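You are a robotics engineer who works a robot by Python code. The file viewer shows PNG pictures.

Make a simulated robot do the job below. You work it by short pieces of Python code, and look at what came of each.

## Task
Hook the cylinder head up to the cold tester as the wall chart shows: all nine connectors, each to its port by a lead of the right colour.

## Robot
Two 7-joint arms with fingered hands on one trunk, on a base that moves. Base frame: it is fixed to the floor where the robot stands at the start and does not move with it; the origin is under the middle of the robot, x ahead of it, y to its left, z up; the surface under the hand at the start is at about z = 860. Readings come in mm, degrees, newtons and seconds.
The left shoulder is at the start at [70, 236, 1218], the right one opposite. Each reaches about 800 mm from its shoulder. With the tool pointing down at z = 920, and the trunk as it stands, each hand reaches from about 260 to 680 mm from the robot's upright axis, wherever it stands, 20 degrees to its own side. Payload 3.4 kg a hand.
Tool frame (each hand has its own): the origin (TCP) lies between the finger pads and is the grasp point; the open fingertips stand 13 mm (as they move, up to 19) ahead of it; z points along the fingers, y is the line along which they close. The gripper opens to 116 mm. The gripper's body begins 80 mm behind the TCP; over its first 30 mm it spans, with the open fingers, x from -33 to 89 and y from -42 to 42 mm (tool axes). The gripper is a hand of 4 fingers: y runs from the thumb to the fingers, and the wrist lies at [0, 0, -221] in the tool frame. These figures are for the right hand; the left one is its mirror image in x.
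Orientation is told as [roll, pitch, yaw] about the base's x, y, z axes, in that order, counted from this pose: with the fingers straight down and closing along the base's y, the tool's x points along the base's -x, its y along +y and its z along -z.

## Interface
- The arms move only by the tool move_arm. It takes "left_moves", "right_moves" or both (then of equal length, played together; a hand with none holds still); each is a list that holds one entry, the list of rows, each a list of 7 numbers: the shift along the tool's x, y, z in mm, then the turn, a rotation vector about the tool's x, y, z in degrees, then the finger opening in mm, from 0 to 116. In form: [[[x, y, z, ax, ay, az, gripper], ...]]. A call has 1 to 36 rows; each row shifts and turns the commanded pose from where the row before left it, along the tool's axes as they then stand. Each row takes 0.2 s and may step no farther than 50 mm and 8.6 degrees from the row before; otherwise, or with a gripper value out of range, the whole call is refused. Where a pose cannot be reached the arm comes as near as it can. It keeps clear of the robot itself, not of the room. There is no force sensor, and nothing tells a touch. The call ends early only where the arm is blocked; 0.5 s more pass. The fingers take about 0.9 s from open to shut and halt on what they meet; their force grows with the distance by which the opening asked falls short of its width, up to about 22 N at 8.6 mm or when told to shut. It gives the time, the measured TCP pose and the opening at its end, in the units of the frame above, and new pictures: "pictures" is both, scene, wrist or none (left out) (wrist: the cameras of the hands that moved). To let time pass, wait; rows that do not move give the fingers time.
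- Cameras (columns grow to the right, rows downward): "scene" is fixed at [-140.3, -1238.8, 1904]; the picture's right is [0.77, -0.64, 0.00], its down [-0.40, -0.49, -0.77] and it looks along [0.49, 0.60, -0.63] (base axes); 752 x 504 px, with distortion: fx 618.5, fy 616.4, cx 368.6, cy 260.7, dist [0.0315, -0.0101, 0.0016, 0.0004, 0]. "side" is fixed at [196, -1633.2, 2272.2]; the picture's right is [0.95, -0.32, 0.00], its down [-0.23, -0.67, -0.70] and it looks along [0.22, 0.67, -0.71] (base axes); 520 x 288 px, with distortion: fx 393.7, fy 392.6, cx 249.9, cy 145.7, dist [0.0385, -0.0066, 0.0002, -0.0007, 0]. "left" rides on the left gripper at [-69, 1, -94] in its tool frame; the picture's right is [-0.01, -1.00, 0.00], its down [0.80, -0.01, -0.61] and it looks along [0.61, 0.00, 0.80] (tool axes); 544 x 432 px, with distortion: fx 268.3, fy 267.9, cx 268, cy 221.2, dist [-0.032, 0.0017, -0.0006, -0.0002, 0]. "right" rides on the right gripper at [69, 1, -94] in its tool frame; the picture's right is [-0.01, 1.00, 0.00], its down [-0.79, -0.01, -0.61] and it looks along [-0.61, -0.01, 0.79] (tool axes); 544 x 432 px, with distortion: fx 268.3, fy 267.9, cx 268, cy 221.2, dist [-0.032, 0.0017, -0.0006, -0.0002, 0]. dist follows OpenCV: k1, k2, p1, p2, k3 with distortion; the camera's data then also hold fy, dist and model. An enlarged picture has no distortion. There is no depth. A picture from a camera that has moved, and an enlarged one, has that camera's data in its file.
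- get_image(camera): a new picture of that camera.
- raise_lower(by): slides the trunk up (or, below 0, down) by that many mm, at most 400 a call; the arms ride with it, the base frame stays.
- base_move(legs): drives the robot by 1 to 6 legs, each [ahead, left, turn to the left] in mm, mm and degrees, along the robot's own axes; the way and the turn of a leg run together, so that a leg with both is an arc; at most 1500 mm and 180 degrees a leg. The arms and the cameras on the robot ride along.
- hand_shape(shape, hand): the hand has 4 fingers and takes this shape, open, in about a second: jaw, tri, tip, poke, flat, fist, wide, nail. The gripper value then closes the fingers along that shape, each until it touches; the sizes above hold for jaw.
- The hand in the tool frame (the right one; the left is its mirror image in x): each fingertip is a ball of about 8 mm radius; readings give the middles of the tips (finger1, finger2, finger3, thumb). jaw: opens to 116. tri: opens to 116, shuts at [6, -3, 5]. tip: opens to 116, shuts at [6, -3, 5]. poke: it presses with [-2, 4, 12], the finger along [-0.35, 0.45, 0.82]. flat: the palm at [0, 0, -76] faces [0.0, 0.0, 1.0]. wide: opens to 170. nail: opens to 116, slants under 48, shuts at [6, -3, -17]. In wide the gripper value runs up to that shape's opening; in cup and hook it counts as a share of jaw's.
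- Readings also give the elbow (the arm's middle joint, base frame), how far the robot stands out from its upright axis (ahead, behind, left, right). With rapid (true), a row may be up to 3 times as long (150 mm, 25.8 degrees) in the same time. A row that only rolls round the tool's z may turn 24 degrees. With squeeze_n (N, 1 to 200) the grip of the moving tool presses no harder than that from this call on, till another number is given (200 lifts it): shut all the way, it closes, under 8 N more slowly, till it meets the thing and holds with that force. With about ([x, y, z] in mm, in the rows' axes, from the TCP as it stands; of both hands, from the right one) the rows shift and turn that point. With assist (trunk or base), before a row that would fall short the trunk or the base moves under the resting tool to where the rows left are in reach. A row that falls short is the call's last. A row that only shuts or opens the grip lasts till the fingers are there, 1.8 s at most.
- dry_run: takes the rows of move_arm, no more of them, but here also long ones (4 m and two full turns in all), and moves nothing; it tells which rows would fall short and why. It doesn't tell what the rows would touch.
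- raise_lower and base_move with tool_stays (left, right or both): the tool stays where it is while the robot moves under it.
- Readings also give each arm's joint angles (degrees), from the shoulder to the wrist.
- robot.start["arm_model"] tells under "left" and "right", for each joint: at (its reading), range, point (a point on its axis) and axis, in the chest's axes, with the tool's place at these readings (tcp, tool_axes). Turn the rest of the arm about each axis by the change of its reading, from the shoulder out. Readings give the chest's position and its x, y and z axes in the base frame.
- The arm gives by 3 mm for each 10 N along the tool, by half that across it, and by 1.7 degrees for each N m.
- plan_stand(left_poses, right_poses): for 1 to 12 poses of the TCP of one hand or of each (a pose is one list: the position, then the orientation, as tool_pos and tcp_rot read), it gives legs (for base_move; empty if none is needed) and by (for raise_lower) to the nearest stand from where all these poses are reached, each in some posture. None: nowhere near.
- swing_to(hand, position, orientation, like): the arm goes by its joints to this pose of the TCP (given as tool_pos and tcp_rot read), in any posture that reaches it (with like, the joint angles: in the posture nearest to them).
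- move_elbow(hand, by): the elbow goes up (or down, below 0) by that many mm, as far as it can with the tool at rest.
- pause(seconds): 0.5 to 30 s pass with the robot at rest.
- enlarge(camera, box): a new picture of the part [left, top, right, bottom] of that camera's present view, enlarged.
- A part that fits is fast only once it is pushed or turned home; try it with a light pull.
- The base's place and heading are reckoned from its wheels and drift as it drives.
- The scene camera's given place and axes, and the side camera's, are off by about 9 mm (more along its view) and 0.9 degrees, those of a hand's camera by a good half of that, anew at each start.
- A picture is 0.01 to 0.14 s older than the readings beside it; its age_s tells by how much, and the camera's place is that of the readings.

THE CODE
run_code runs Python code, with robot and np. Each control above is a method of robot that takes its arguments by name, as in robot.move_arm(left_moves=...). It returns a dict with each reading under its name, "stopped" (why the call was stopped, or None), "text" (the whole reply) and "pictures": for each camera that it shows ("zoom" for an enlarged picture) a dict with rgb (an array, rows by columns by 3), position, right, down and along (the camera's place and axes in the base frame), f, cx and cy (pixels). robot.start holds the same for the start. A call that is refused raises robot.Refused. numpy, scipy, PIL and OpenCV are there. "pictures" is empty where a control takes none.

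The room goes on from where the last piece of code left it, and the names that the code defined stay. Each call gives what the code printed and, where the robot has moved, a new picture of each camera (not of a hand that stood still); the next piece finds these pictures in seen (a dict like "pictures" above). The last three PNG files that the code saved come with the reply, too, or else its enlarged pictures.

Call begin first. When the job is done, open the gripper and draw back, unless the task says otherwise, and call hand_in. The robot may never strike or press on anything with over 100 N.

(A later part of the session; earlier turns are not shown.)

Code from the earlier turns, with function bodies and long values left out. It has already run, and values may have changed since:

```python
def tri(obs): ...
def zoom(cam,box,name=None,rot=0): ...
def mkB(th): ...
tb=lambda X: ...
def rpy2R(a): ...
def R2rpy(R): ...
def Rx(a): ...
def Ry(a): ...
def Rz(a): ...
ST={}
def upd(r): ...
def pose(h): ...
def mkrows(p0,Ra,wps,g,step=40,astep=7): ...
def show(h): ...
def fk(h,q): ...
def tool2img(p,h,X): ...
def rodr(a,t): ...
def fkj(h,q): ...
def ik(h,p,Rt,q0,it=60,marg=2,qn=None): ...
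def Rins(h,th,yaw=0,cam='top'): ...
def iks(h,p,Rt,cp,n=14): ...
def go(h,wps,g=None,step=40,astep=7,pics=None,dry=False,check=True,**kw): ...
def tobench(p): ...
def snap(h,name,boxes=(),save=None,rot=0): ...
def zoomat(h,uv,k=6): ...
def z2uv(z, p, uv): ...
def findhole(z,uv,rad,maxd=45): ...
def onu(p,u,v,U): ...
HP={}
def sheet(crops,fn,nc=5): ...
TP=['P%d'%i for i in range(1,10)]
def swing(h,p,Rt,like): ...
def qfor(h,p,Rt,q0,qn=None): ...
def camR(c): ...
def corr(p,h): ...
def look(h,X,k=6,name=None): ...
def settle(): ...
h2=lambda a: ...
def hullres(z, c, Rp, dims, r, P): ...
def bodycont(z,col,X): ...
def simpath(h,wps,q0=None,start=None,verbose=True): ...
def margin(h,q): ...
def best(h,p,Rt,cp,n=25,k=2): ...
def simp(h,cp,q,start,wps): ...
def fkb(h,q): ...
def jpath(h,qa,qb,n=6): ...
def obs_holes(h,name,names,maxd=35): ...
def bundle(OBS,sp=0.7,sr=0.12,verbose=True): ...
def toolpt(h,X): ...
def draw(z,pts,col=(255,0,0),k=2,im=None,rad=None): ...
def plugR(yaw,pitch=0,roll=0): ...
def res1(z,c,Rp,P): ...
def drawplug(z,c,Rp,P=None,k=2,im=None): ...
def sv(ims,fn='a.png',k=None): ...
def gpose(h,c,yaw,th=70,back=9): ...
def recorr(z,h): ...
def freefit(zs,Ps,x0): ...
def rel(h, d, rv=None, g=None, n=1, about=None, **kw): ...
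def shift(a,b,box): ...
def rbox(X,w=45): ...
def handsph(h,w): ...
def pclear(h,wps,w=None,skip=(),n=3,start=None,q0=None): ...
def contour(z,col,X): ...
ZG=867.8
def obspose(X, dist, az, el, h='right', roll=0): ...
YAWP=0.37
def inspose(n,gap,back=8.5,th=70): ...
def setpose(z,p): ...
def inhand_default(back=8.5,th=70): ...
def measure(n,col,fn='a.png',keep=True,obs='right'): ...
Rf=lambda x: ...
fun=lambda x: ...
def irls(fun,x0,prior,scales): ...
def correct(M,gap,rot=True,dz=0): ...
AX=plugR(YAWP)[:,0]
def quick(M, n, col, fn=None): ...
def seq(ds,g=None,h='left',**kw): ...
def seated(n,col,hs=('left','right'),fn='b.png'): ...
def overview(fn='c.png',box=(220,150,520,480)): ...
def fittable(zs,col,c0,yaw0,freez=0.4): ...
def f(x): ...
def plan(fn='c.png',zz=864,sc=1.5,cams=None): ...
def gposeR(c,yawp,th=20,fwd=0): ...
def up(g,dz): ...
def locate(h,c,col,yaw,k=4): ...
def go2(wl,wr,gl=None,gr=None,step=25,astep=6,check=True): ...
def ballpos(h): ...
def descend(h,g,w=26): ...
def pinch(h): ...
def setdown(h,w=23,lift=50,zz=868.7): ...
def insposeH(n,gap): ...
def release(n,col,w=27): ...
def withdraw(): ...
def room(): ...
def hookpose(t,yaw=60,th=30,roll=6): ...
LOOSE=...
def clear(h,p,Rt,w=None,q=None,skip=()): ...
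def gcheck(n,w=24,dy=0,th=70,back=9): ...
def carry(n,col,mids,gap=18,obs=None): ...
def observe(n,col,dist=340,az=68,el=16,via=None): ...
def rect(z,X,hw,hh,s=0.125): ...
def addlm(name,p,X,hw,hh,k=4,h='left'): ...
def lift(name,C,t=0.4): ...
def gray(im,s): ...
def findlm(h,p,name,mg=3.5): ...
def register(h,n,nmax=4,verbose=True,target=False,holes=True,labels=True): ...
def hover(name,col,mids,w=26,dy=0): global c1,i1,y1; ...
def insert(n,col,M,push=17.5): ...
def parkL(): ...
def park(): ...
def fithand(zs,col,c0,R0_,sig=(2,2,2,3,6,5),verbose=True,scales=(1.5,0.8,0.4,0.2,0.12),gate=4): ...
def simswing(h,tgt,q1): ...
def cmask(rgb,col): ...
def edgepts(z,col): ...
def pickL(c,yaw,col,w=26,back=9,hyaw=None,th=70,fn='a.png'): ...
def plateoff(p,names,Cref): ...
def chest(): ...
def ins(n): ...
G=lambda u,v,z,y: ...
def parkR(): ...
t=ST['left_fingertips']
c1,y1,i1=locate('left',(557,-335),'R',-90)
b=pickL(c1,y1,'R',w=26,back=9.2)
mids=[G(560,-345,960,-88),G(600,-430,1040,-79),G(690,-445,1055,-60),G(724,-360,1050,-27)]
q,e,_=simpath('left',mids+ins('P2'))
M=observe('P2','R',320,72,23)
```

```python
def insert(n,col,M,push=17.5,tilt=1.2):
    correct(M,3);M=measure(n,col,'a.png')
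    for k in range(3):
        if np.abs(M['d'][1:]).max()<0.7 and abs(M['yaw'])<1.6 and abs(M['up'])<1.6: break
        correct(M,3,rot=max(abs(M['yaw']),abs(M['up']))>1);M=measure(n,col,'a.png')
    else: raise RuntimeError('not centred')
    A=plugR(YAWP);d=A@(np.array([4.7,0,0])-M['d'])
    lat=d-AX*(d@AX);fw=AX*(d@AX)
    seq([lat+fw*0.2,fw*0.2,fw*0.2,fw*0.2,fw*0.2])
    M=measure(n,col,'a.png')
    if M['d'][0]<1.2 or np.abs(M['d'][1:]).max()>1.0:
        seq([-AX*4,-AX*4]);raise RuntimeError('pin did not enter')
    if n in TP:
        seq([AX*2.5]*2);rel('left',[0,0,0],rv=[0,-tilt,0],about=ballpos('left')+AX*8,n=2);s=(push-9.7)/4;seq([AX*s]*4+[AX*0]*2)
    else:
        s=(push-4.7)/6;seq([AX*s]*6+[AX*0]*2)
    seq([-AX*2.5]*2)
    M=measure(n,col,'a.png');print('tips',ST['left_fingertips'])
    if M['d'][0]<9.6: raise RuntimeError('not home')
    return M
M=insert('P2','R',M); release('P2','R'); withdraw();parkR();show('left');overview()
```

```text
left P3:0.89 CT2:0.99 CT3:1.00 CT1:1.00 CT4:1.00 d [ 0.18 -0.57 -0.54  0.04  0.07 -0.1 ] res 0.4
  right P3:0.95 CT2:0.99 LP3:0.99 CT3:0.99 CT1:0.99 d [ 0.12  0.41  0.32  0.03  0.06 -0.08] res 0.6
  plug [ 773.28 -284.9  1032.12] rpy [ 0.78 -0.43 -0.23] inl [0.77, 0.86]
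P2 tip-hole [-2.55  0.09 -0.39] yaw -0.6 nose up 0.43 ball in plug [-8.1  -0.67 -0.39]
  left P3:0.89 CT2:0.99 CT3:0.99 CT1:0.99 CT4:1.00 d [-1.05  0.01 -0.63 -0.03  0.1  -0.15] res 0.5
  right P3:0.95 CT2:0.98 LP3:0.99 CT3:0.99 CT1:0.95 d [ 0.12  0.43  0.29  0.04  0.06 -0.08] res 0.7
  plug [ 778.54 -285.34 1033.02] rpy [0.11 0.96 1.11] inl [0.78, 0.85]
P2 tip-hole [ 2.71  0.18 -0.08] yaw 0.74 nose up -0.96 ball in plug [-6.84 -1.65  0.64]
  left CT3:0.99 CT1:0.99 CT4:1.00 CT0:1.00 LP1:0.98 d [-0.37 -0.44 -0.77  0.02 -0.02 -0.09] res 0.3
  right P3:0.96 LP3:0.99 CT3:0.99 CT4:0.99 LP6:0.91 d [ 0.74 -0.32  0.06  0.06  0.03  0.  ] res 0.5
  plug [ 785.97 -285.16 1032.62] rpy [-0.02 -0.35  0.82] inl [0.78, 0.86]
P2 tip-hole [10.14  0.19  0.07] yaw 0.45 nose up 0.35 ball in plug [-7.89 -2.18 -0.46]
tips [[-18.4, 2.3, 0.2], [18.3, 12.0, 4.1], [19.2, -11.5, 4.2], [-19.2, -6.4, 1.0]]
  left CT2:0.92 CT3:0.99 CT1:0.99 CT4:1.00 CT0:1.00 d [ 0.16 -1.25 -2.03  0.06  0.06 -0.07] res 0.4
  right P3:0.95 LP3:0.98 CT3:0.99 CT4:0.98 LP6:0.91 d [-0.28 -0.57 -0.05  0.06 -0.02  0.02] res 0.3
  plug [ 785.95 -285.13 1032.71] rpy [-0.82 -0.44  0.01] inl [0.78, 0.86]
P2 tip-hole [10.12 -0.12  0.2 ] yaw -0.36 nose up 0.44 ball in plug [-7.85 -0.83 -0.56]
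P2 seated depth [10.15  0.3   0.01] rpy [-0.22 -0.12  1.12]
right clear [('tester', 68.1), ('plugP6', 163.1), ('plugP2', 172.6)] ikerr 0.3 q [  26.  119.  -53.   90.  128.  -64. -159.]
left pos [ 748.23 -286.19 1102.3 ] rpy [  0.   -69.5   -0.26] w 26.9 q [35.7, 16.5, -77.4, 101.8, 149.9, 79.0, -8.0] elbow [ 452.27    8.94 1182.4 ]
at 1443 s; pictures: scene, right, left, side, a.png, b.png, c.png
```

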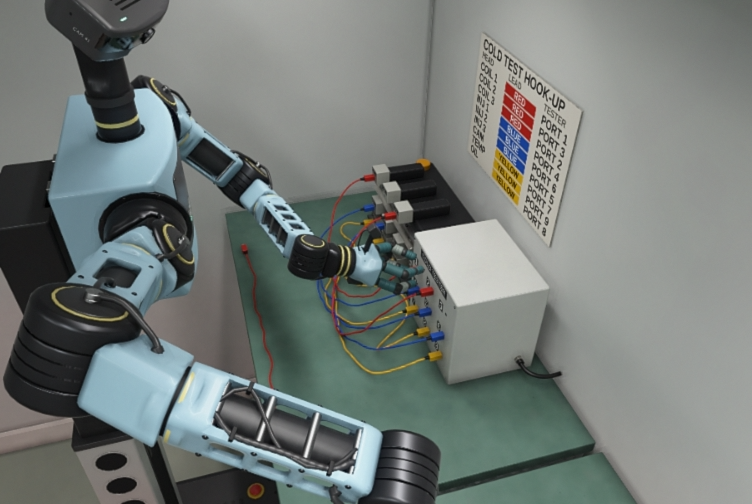

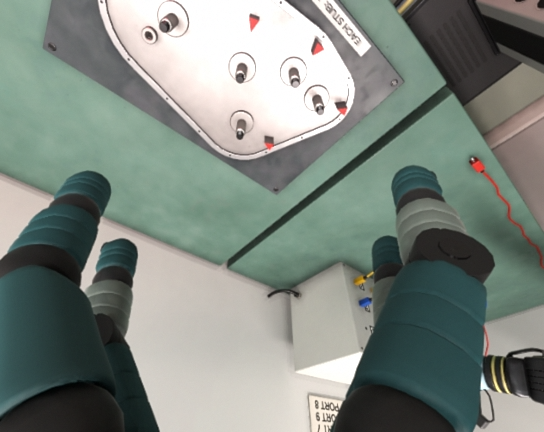

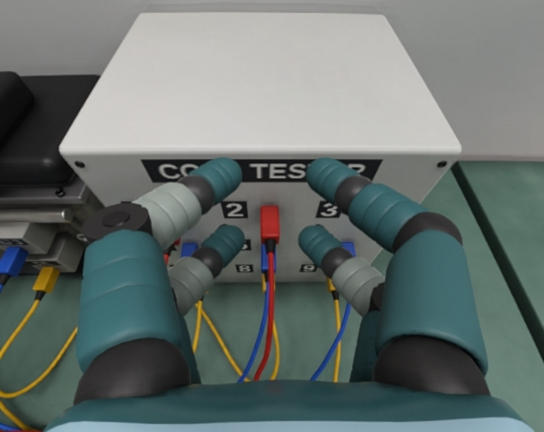

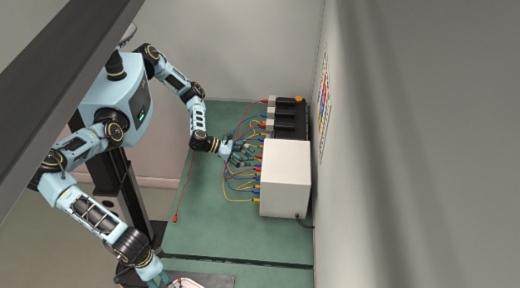

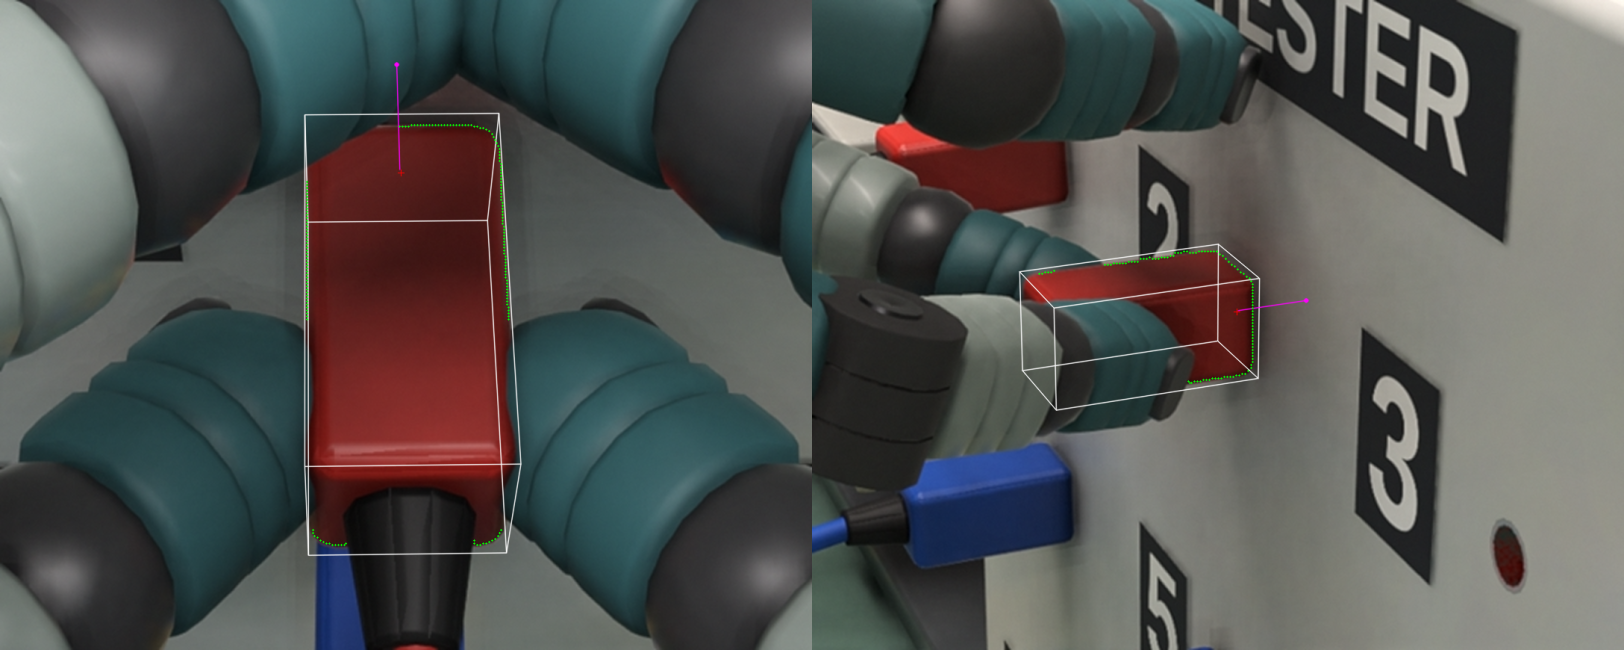

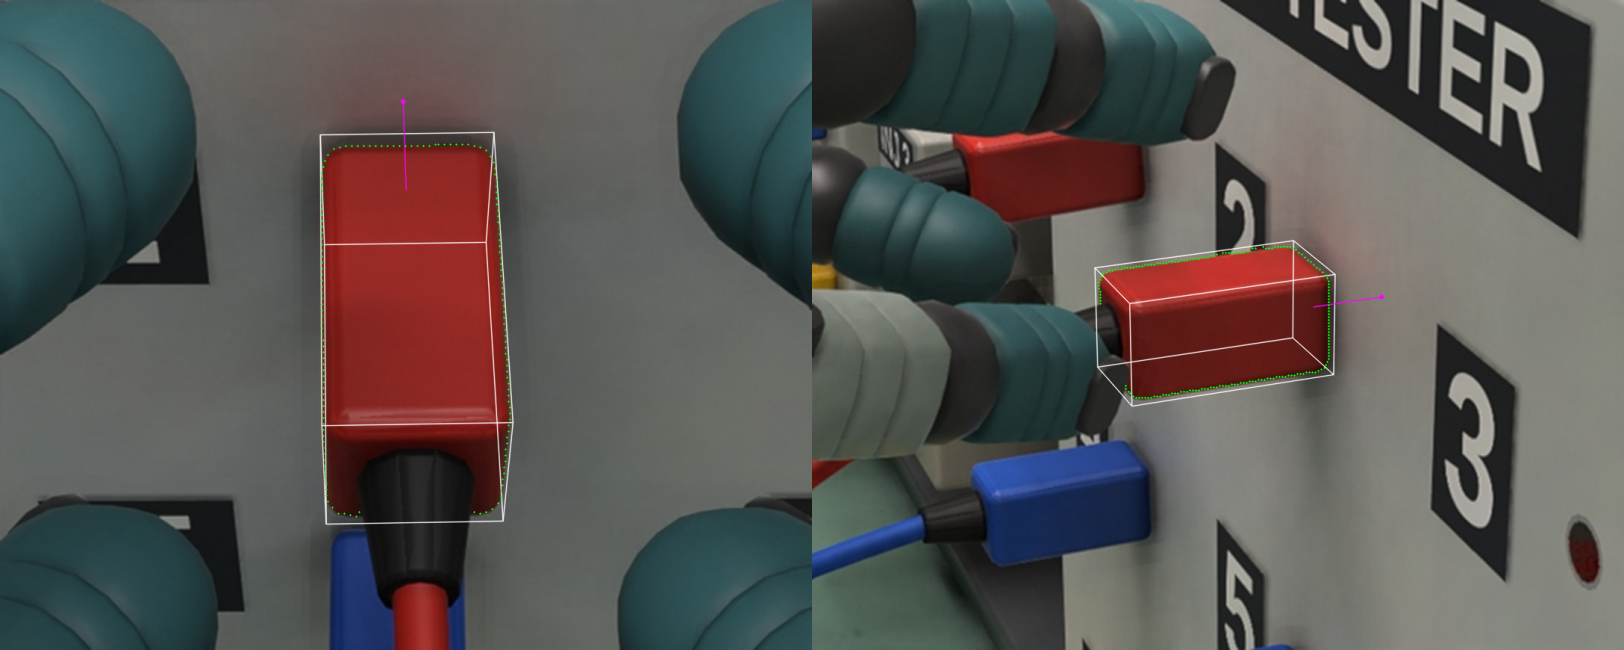

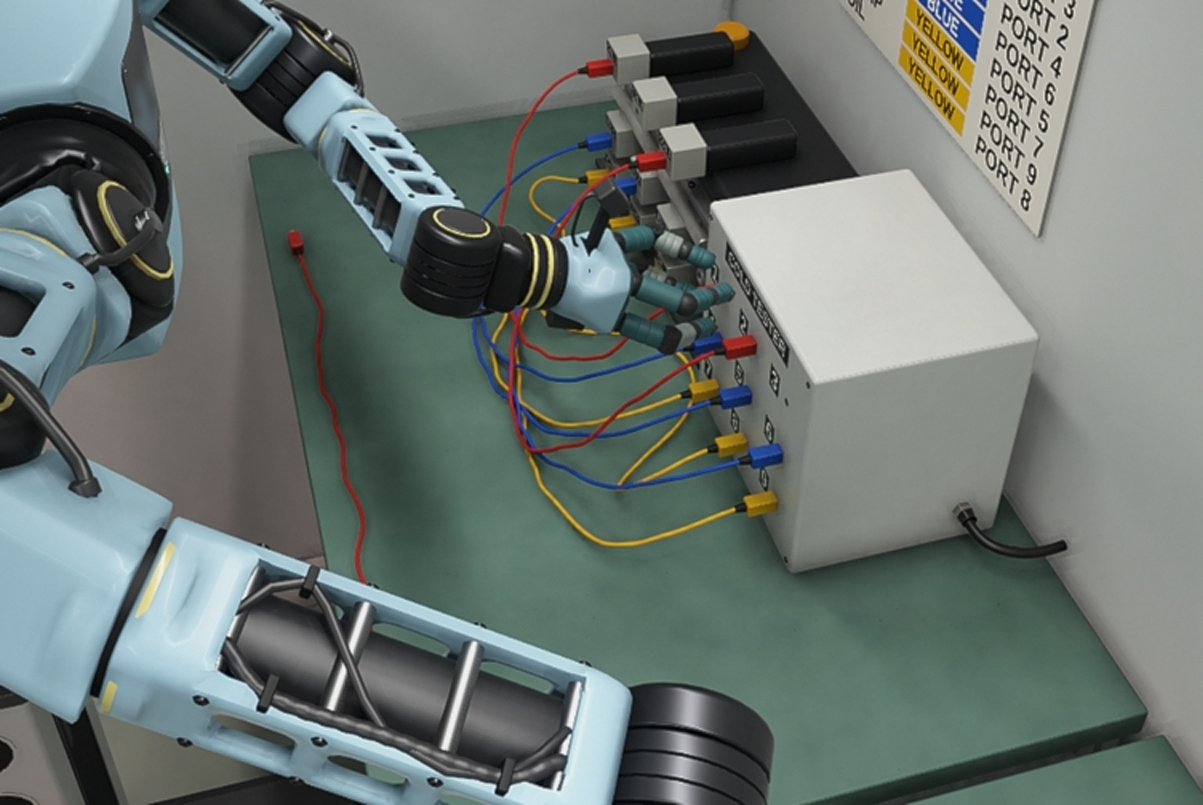

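```python
mids=[((700,-200,1130),Rins('left',70,3)),((660,-40,1135),Rins('left',70,22)),((560,90,1090),Rins('left',70,52)),((460,165,1000),Rins('left',70,82))]
u,v,yw=LOOSE['R1L'];wp=mids+[up(gpose('left',(u,v,ZG),yw),42),gpose('left',(u,v,ZG),yw)]
q,e,_=simpath('left',wp);r=go('left',wp,dry=True)
if e<4 and r['text'].startswith('every row'): hover('R1L','R',mids,w=26)
```

```text
[ 700. -200. 1130.] [ 31.  33. -76. 123. 149.  86.  -8.] err 0.0 elbow [ 424.   86. 1194.]
   [ 660.  -40. 1135.] [ 22.  56. -70. 137. 149.  96.   3.] err 0.0 elbow [ 369.  169. 1239.]
   [ 560.   90. 1090.] [ -0.  63. -58. 135. 146. 112.  22.] err 0.0 elbow [ 306.  190. 1251.]
   [ 460.  165. 1000.] [-27.  44. -30. 117. 142. 112.  33.] err 0.1 elbow [ 220.  138. 1203.]
   [439. 177. 929.] [-23.  35. -30.  99. 143. 107.  41.] err 0.1 elbow [ 225.  104. 1175.]
   [439. 177. 887.] [-19.  30. -33.  86. 142. 102.  45.] err 0.1 elbow [ 237.   84. 1160.]
every row is in reach
R1L [('wallL', 177.2), ('plugINJ3', 255.8), ('plugCAM', 258.3)]
left clear [('R1L', 31.6), ('plugP2', 41.3), ('table', 43.0)] ikerr 0.3 q [-21.  38. -34.  99. 146. 109.  43.]
plug on table [441.41 183.71 865.8   93.47] inliers [0.96]
left pos [437.57 176.5  927.6 ] rpy [  0.3  -70.1   89.44] w 25.6 q [-29.5, 20.7, -14.9, 98.2, 127.0, 96.8, 30.5] elbow [ 191.32   47.11 1161.6 ]
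at 1449 s; pictures: scene, left, side, a.png
```

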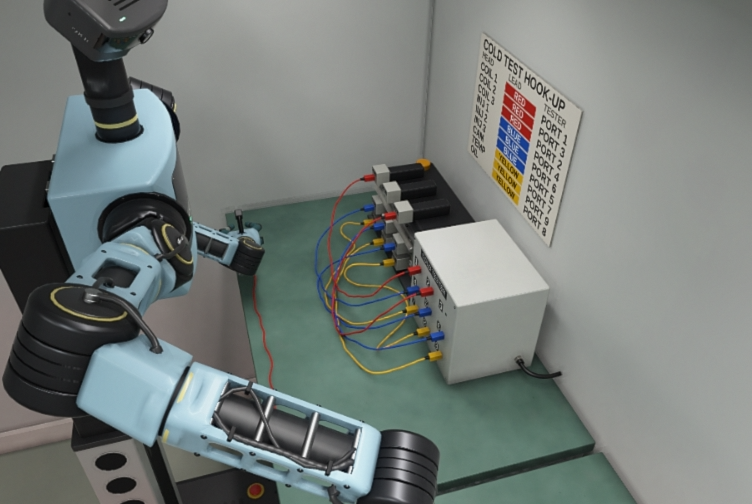

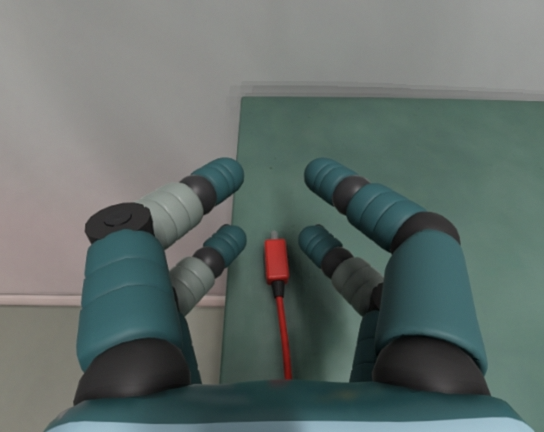

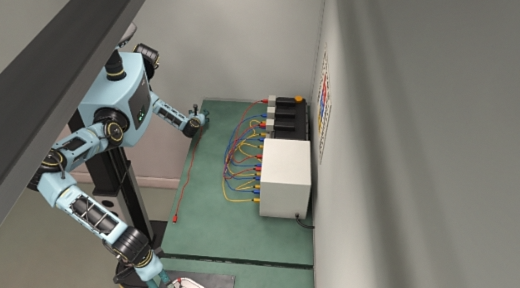

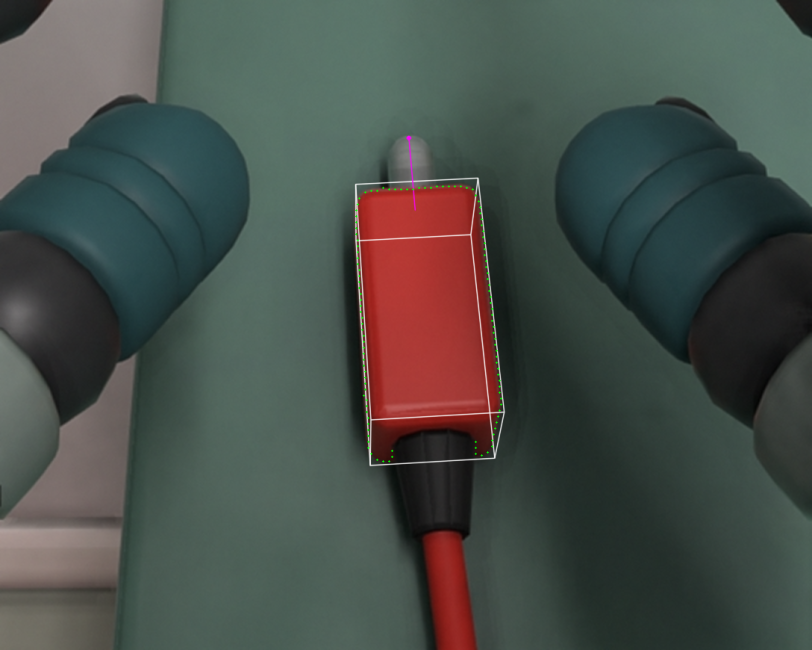

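```python
del LOOSE['R1L']
b=pickL(c1,y1,'R',w=26,back=9.3)
t=ST['left_fingertips'];assert -10.8<b[0]<-6.5 and abs(t[1][1]+t[2][1])<4
wp=[G(490,195,900,88),G(545,250,905,82),G(555,305,910,82)]
q,e,_=simpath('left',wp);assert e<3 and pclear('left',wp,w=10,skip=['table'])>10
go('left',wp,step=9);overview()
```

```text
plug on table [440.56 184.73 865.81  93.38] inliers [0.93]
ball [441.8  173.44 868.08]
tips [[-19.2, 3.7, 1.5], [19.6, 11.2, 4.8], [18.5, -13.0, 4.0], [-18.6, -6.2, 1.3]]
  plug [441.01 180.68 890.9 ] rpy [-0.27  0.1  95.51] inl [0.81]
ball in plug [-7.48 -0.1   0.29]
   [490. 189. 919.] [-20.  20. -15.  90. 128.  94.  28.] err 0.0 elbow [ 225.   46. 1145.]
   [544. 244. 924.] [-15.  26. -13.  85. 132.  84.  24.] err 0.0 elbow [ 253.   73. 1151.]
   [554. 299. 929.] [-13.  31.  -9.  81. 136.  77.  23.] err 0.0 elbow [ 263.   93. 1160.]
left clear [('wallL', 53.5), ('plugCAM', 168.6), ('plugINJ1', 170.2)] ikerr 0.3 q [-13.  31.  -9.  81. 136.  77.  23.]
at 1473 s; pictures: scene, left, side, a.png, c.png
```

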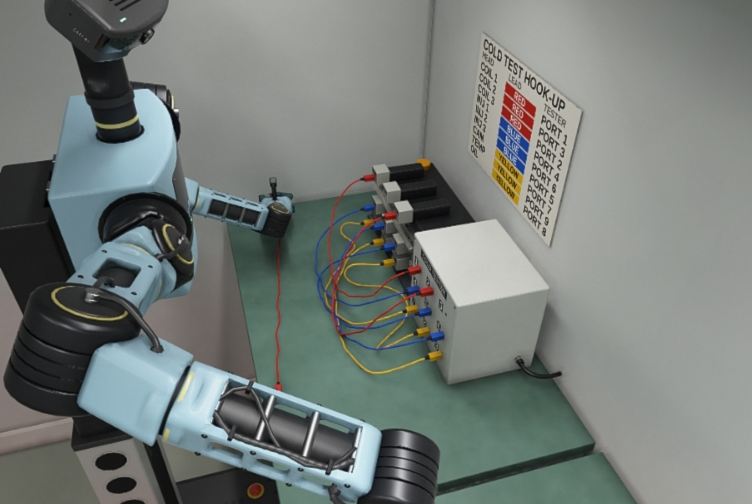

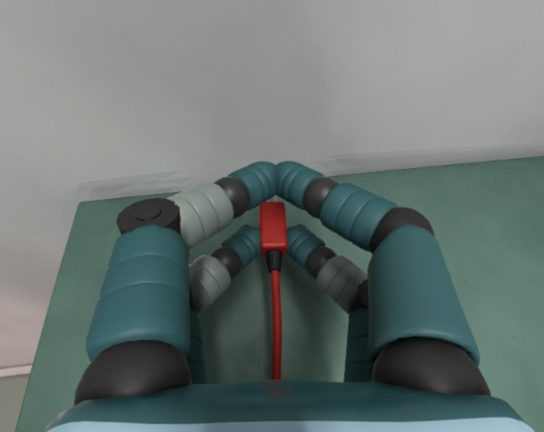

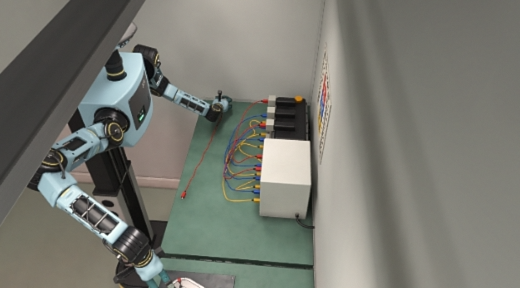

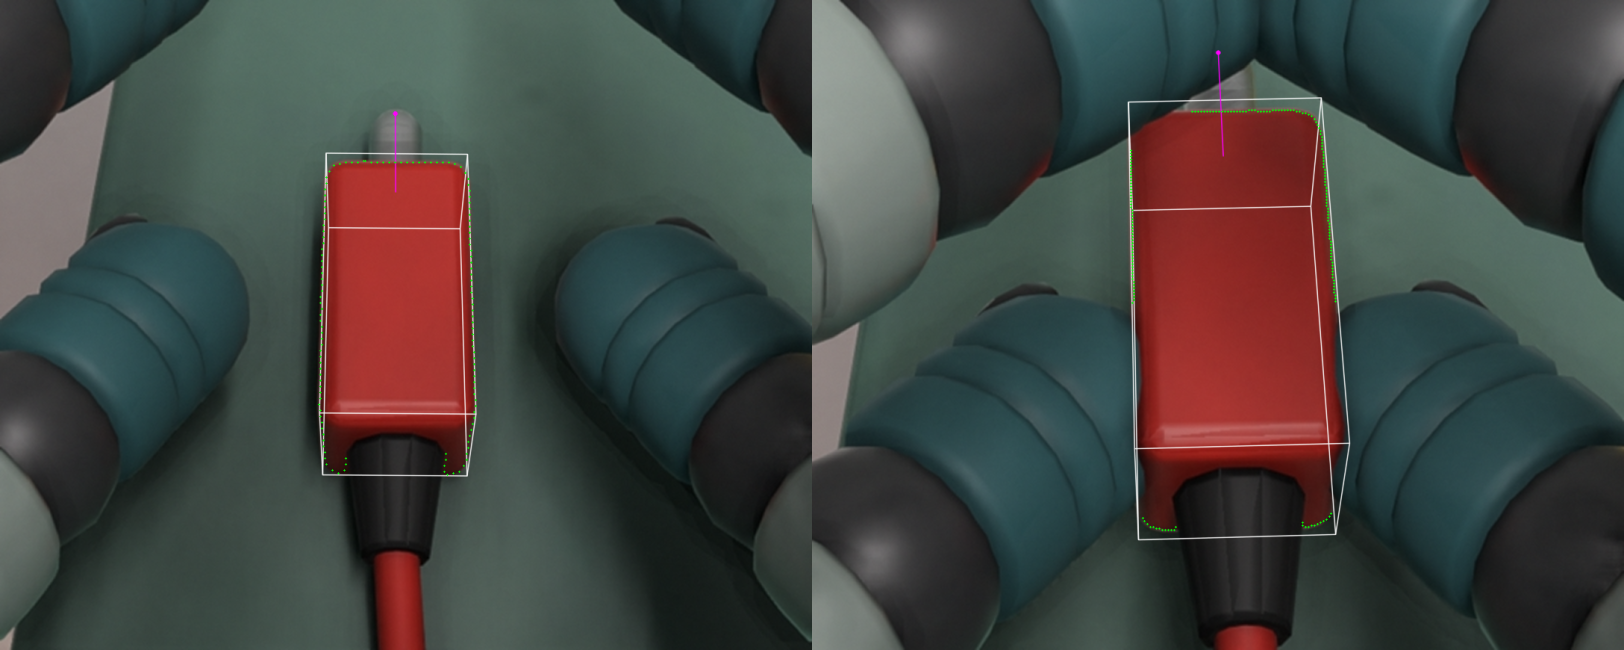

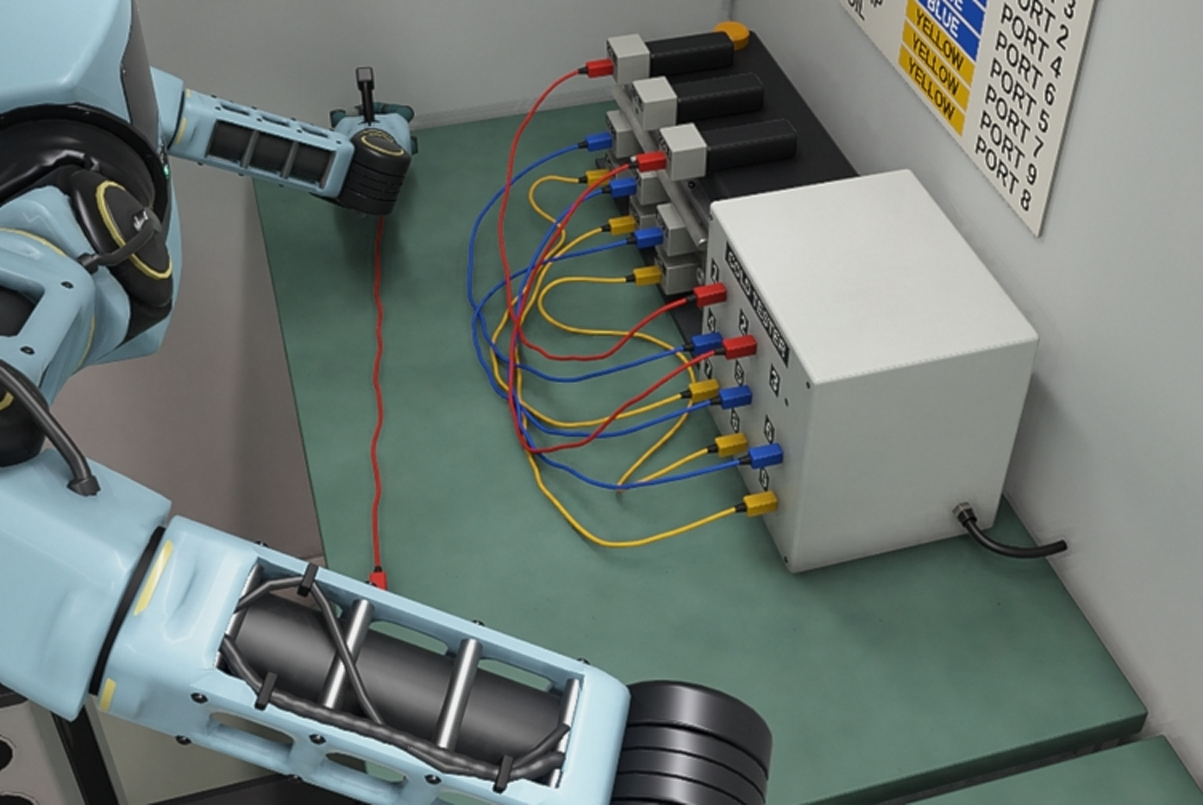

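```python
LOOSE['R1R']=(453,-330,-100)
mids=[G(550,260,970,80),G(560,170,1070,68),G(630,100,1105,40),G(712,65,1092,10)]
q,e,_=simpath('left',mids+ins('COIL2'));assert e<3
carry('COIL2','R',mids)
o=obspose(HP['COIL2']-[15,0,0],350,68,22);print(o[0])
wp=[((650,-500,1165),o[1]),((650,-320,1160),o[1]),o]
assert pclear('right',wp,n=5)>8
go('right',wp);M=measure('COIL2','R','b.png')
```

```text
[549. 254. 989.] [-21.  33.  -9. 101. 138.  88.  16.] err 0.0 elbow [ 232.  103. 1171.]
   [ 558.  164. 1089.] [-27.  36. -13. 129. 134.  98.   2.] err 0.0 elbow [ 212.  116. 1185.]
   [ 625.   96. 1124.] [-27.  46. -16. 137. 140.  83.  -5.] err 0.0 elbow [ 227.  152. 1211.]
   [ 706.   64. 1111.] [-24.  62. -12. 128. 152.  48.  -4.] err 0.0 elbow [ 259.  198. 1263.]
   [ 726.   60. 1085.] [-22.  64. -14. 119. 150.  30.  -1.] err 0.0 elbow [ 267.  202. 1269.]
   [ 751.   60. 1077.] [-12.  61. -20. 113. 153.  28.  -5.] err 0.0 elbow [ 285.  194. 1254.]
   [ 781.   60. 1077.] [ -2.  59. -26. 107. 158.  27.  -9.] err 0.0 elbow [ 309.  187. 1244.]
left clear [('COIL2', 29.3), ('plugCOIL1', 47.4), ('plugCOIL3', 50.3)] ikerr 0.0 q [-13.  61. -20. 113. 153.  28.  -5.]
left pos [ 750.73   57.61 1078.7 ] rpy [ -0.1  -69.9   -1.66] w 10.1 q [-13.5, 61.0, -19.2, 113.6, 152.3, 28.0, -4.3] elbow [ 287.55  193.21 1252.8 ]
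[ 702.85 -135.91 1141.74]
right clear [('tester', 41.0), ('plugP1', 82.7), ('plugP2', 92.5), ('body', 97.2), ('COIL3', 108.0)] ikerr 0.3 q [ 54.   3. -61.  86.  51. -78. -92.]
  left LCOIL2b:0.99 LCOIL2a:1.00 LCOIL1b:0.99 LCOIL3a:1.00 LCOIL1a:0.99 d [ 0.14 -0.09 -0.01  0.01  0.1  -0.06] res 0.4
  right LCOIL3a:0.99 LCOIL3b:0.99 LINJ3a:0.98 LINJ3b:0.98 LP1:0.99 d [ 1.11 -0.54  0.89  0.    0.11 -0.01] res 0.5
  plug [ 754.85   59.82 1059.26] rpy [-0.37 -1.54  0.18] inl [0.75, 0.87]
COIL2 tip-hole [-18.52  -0.38   2.28] yaw -0.19 nose up 1.54 ball in plug [-6.82 -1.41 -1.71]
at 1497 s; pictures: scene, right, left, side, b.png
```

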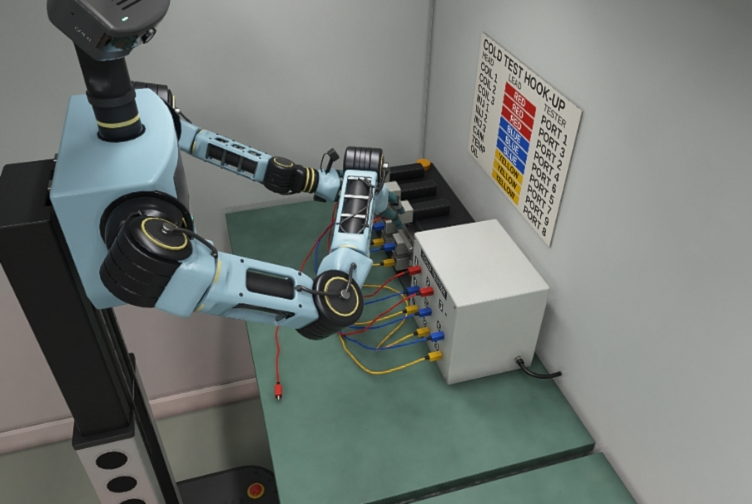

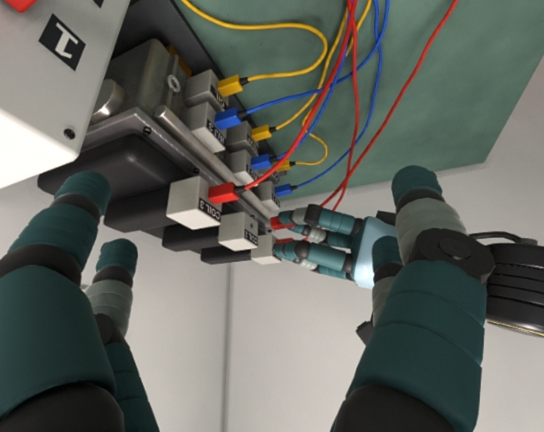

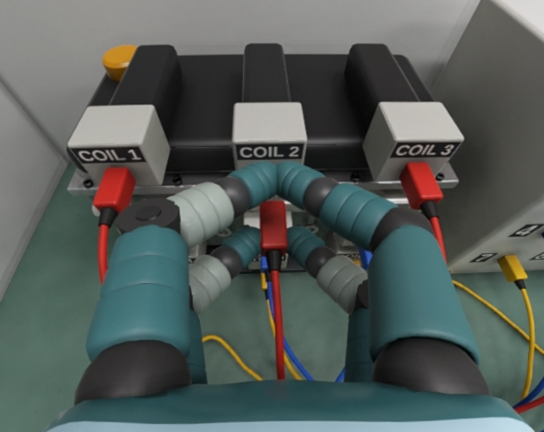

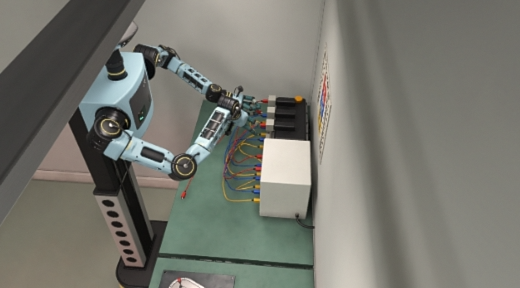

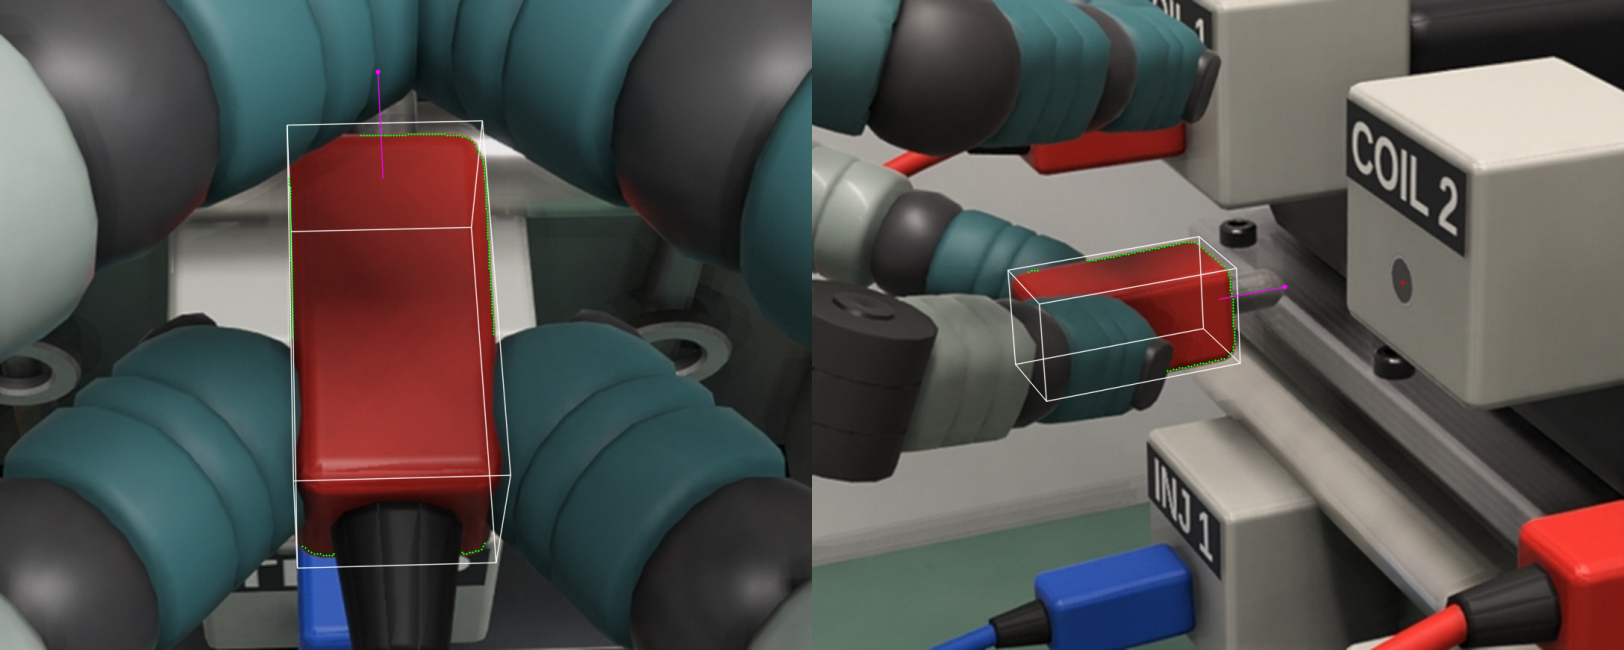

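```python
M=insert('COIL2','R',M); release('COIL2','R'); withdraw();parkR();show('left');overview()
```

```text
left LCOIL1b:0.98 LCOIL3a:0.99 LCOIL1a:0.99 LCOIL3b:0.99 d [-0.56  0.71  0.02 -0.03 -0.02 -0.1 ] res 0.2
  right LCOIL3a:0.99 LCOIL3b:0.98 LINJ3a:0.98 LINJ3b:0.98 LP1:0.99 d [ 0.99  0.02  0.11  0.01  0.16 -0.09] res 0.6
  plug [ 769.8    59.16 1057.29] rpy [-0.36 -0.81 -0.6 ] inl [0.74, 0.83]
COIL2 tip-hole [-3.57 -1.46  0.01] yaw -0.97 nose up 0.81 ball in plug [-5.76 -0.94 -0.54]
  left LCOIL1b:0.99 LCOIL3a:0.99 LCOIL1a:0.99 LCOIL3b:0.99 d [-0.09 -0.06 -0.26  0.01  0.   -0.11] res 0.3
  right LCOIL3a:0.98 LCOIL3b:0.98 LINJ3a:0.98 LINJ3b:0.98 LP1:0.99 d [ 0.98  0.11  0.07  0.01  0.16 -0.1 ] res 0.6
  plug [ 770.88   60.87 1057.19] rpy [-0.33 -0.9  -0.13] inl [0.74, 0.73]
COIL2 tip-hole [-2.47  0.44 -0.06] yaw -0.5 nose up 0.9 ball in plug [-6.97 -2.57  0.38]
  left LCOIL1b:0.99 LCOIL3a:0.99 LCOIL1a:0.99 LCOIL3b:0.99 d [-0.31  0.38  0.16 -0.02 -0.03 -0.  ] res 0.4
  right LCOIL3a:0.99 LCOIL3b:0.98 LINJ3a:0.98 LINJ3b:0.98 LP1:0.99 d [ 0.89  0.06  0.1   0.    0.17 -0.09] res 0.6
  plug [ 775.99   60.86 1057.17] rpy [ 0.14 -1.8  -0.96] inl [0.74, 0.78]
COIL2 tip-hole [2.62 0.05 0.3 ] yaw -1.33 nose up 1.8 ball in plug [-7.83 -1.57  0.65]
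  left LCOIL1b:0.98 LCOIL3a:0.99 LCOIL1a:0.98 LCOIL3b:0.99 d [ 0.48  0.27  1.22 -0.02 -0.    0.02] res 0.3
  right LCOIL3a:0.99 LCOIL3b:0.98 LINJ3a:0.98 LINJ3b:0.98 LP1:0.99 d [ 0.96  0.03  0.11  0.01  0.17 -0.09] res 0.7
  plug [ 783.39   60.51 1057.54] rpy [ 0.13 -0.74 -0.46] inl [0.74, 0.75]
COIL2 tip-hole [10.03 -0.14  0.23] yaw -0.83 nose up 0.74 ball in plug [-5.92  0.05 -0.08]
tips [[-19.2, 3.7, 1.5], [19.6, 11.2, 4.8], [19.4, -13.0, 3.3], [-18.6, -6.2, 1.3]]
  left LCOIL1b:0.98 LCOIL3a:0.99 LCOIL1a:0.99 LCOIL3b:0.99 d [-0.08 -0.31 -0.56  0.02 -0.01  0.01] res 0.3
  right LCOIL3a:0.99 LCOIL3b:0.98 LINJ3b:0.98 LP1:0.99 d [ 1.03  0.11  0.12  0.02  0.16 -0.09] res 0.6
  plug [ 783.37   60.65 1057.72] rpy [-0.1  -0.07 -0.64] inl [0.79, 0.83]
COIL2 tip-hole [10.01 -0.07  0.13] yaw -1.01 nose up 0.07 ball in plug [-6.7  -1.84  0.16]
COIL2 seated depth [10.05  0.23  0.19] rpy [ 1.35 -0.21 -0.38]
right clear [('tester', 44.4), ('plugP1', 82.1), ('plugP2', 93.8)] ikerr 0.3 q [  24.  119.  -53.   89.  129.  -64. -160.]
left pos [ 746.13   59.63 1128.2 ] rpy [ -0.4  -68.2   -1.06] w 28.1 q [-12.4, 76.0, -19.6, 122.5, 161.9, 34.3, 1.0] elbow [ 301.43  220.51 1318.2 ]
at 1565 s; pictures: scene, right, left, side, a.png, b.png, c.png
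```

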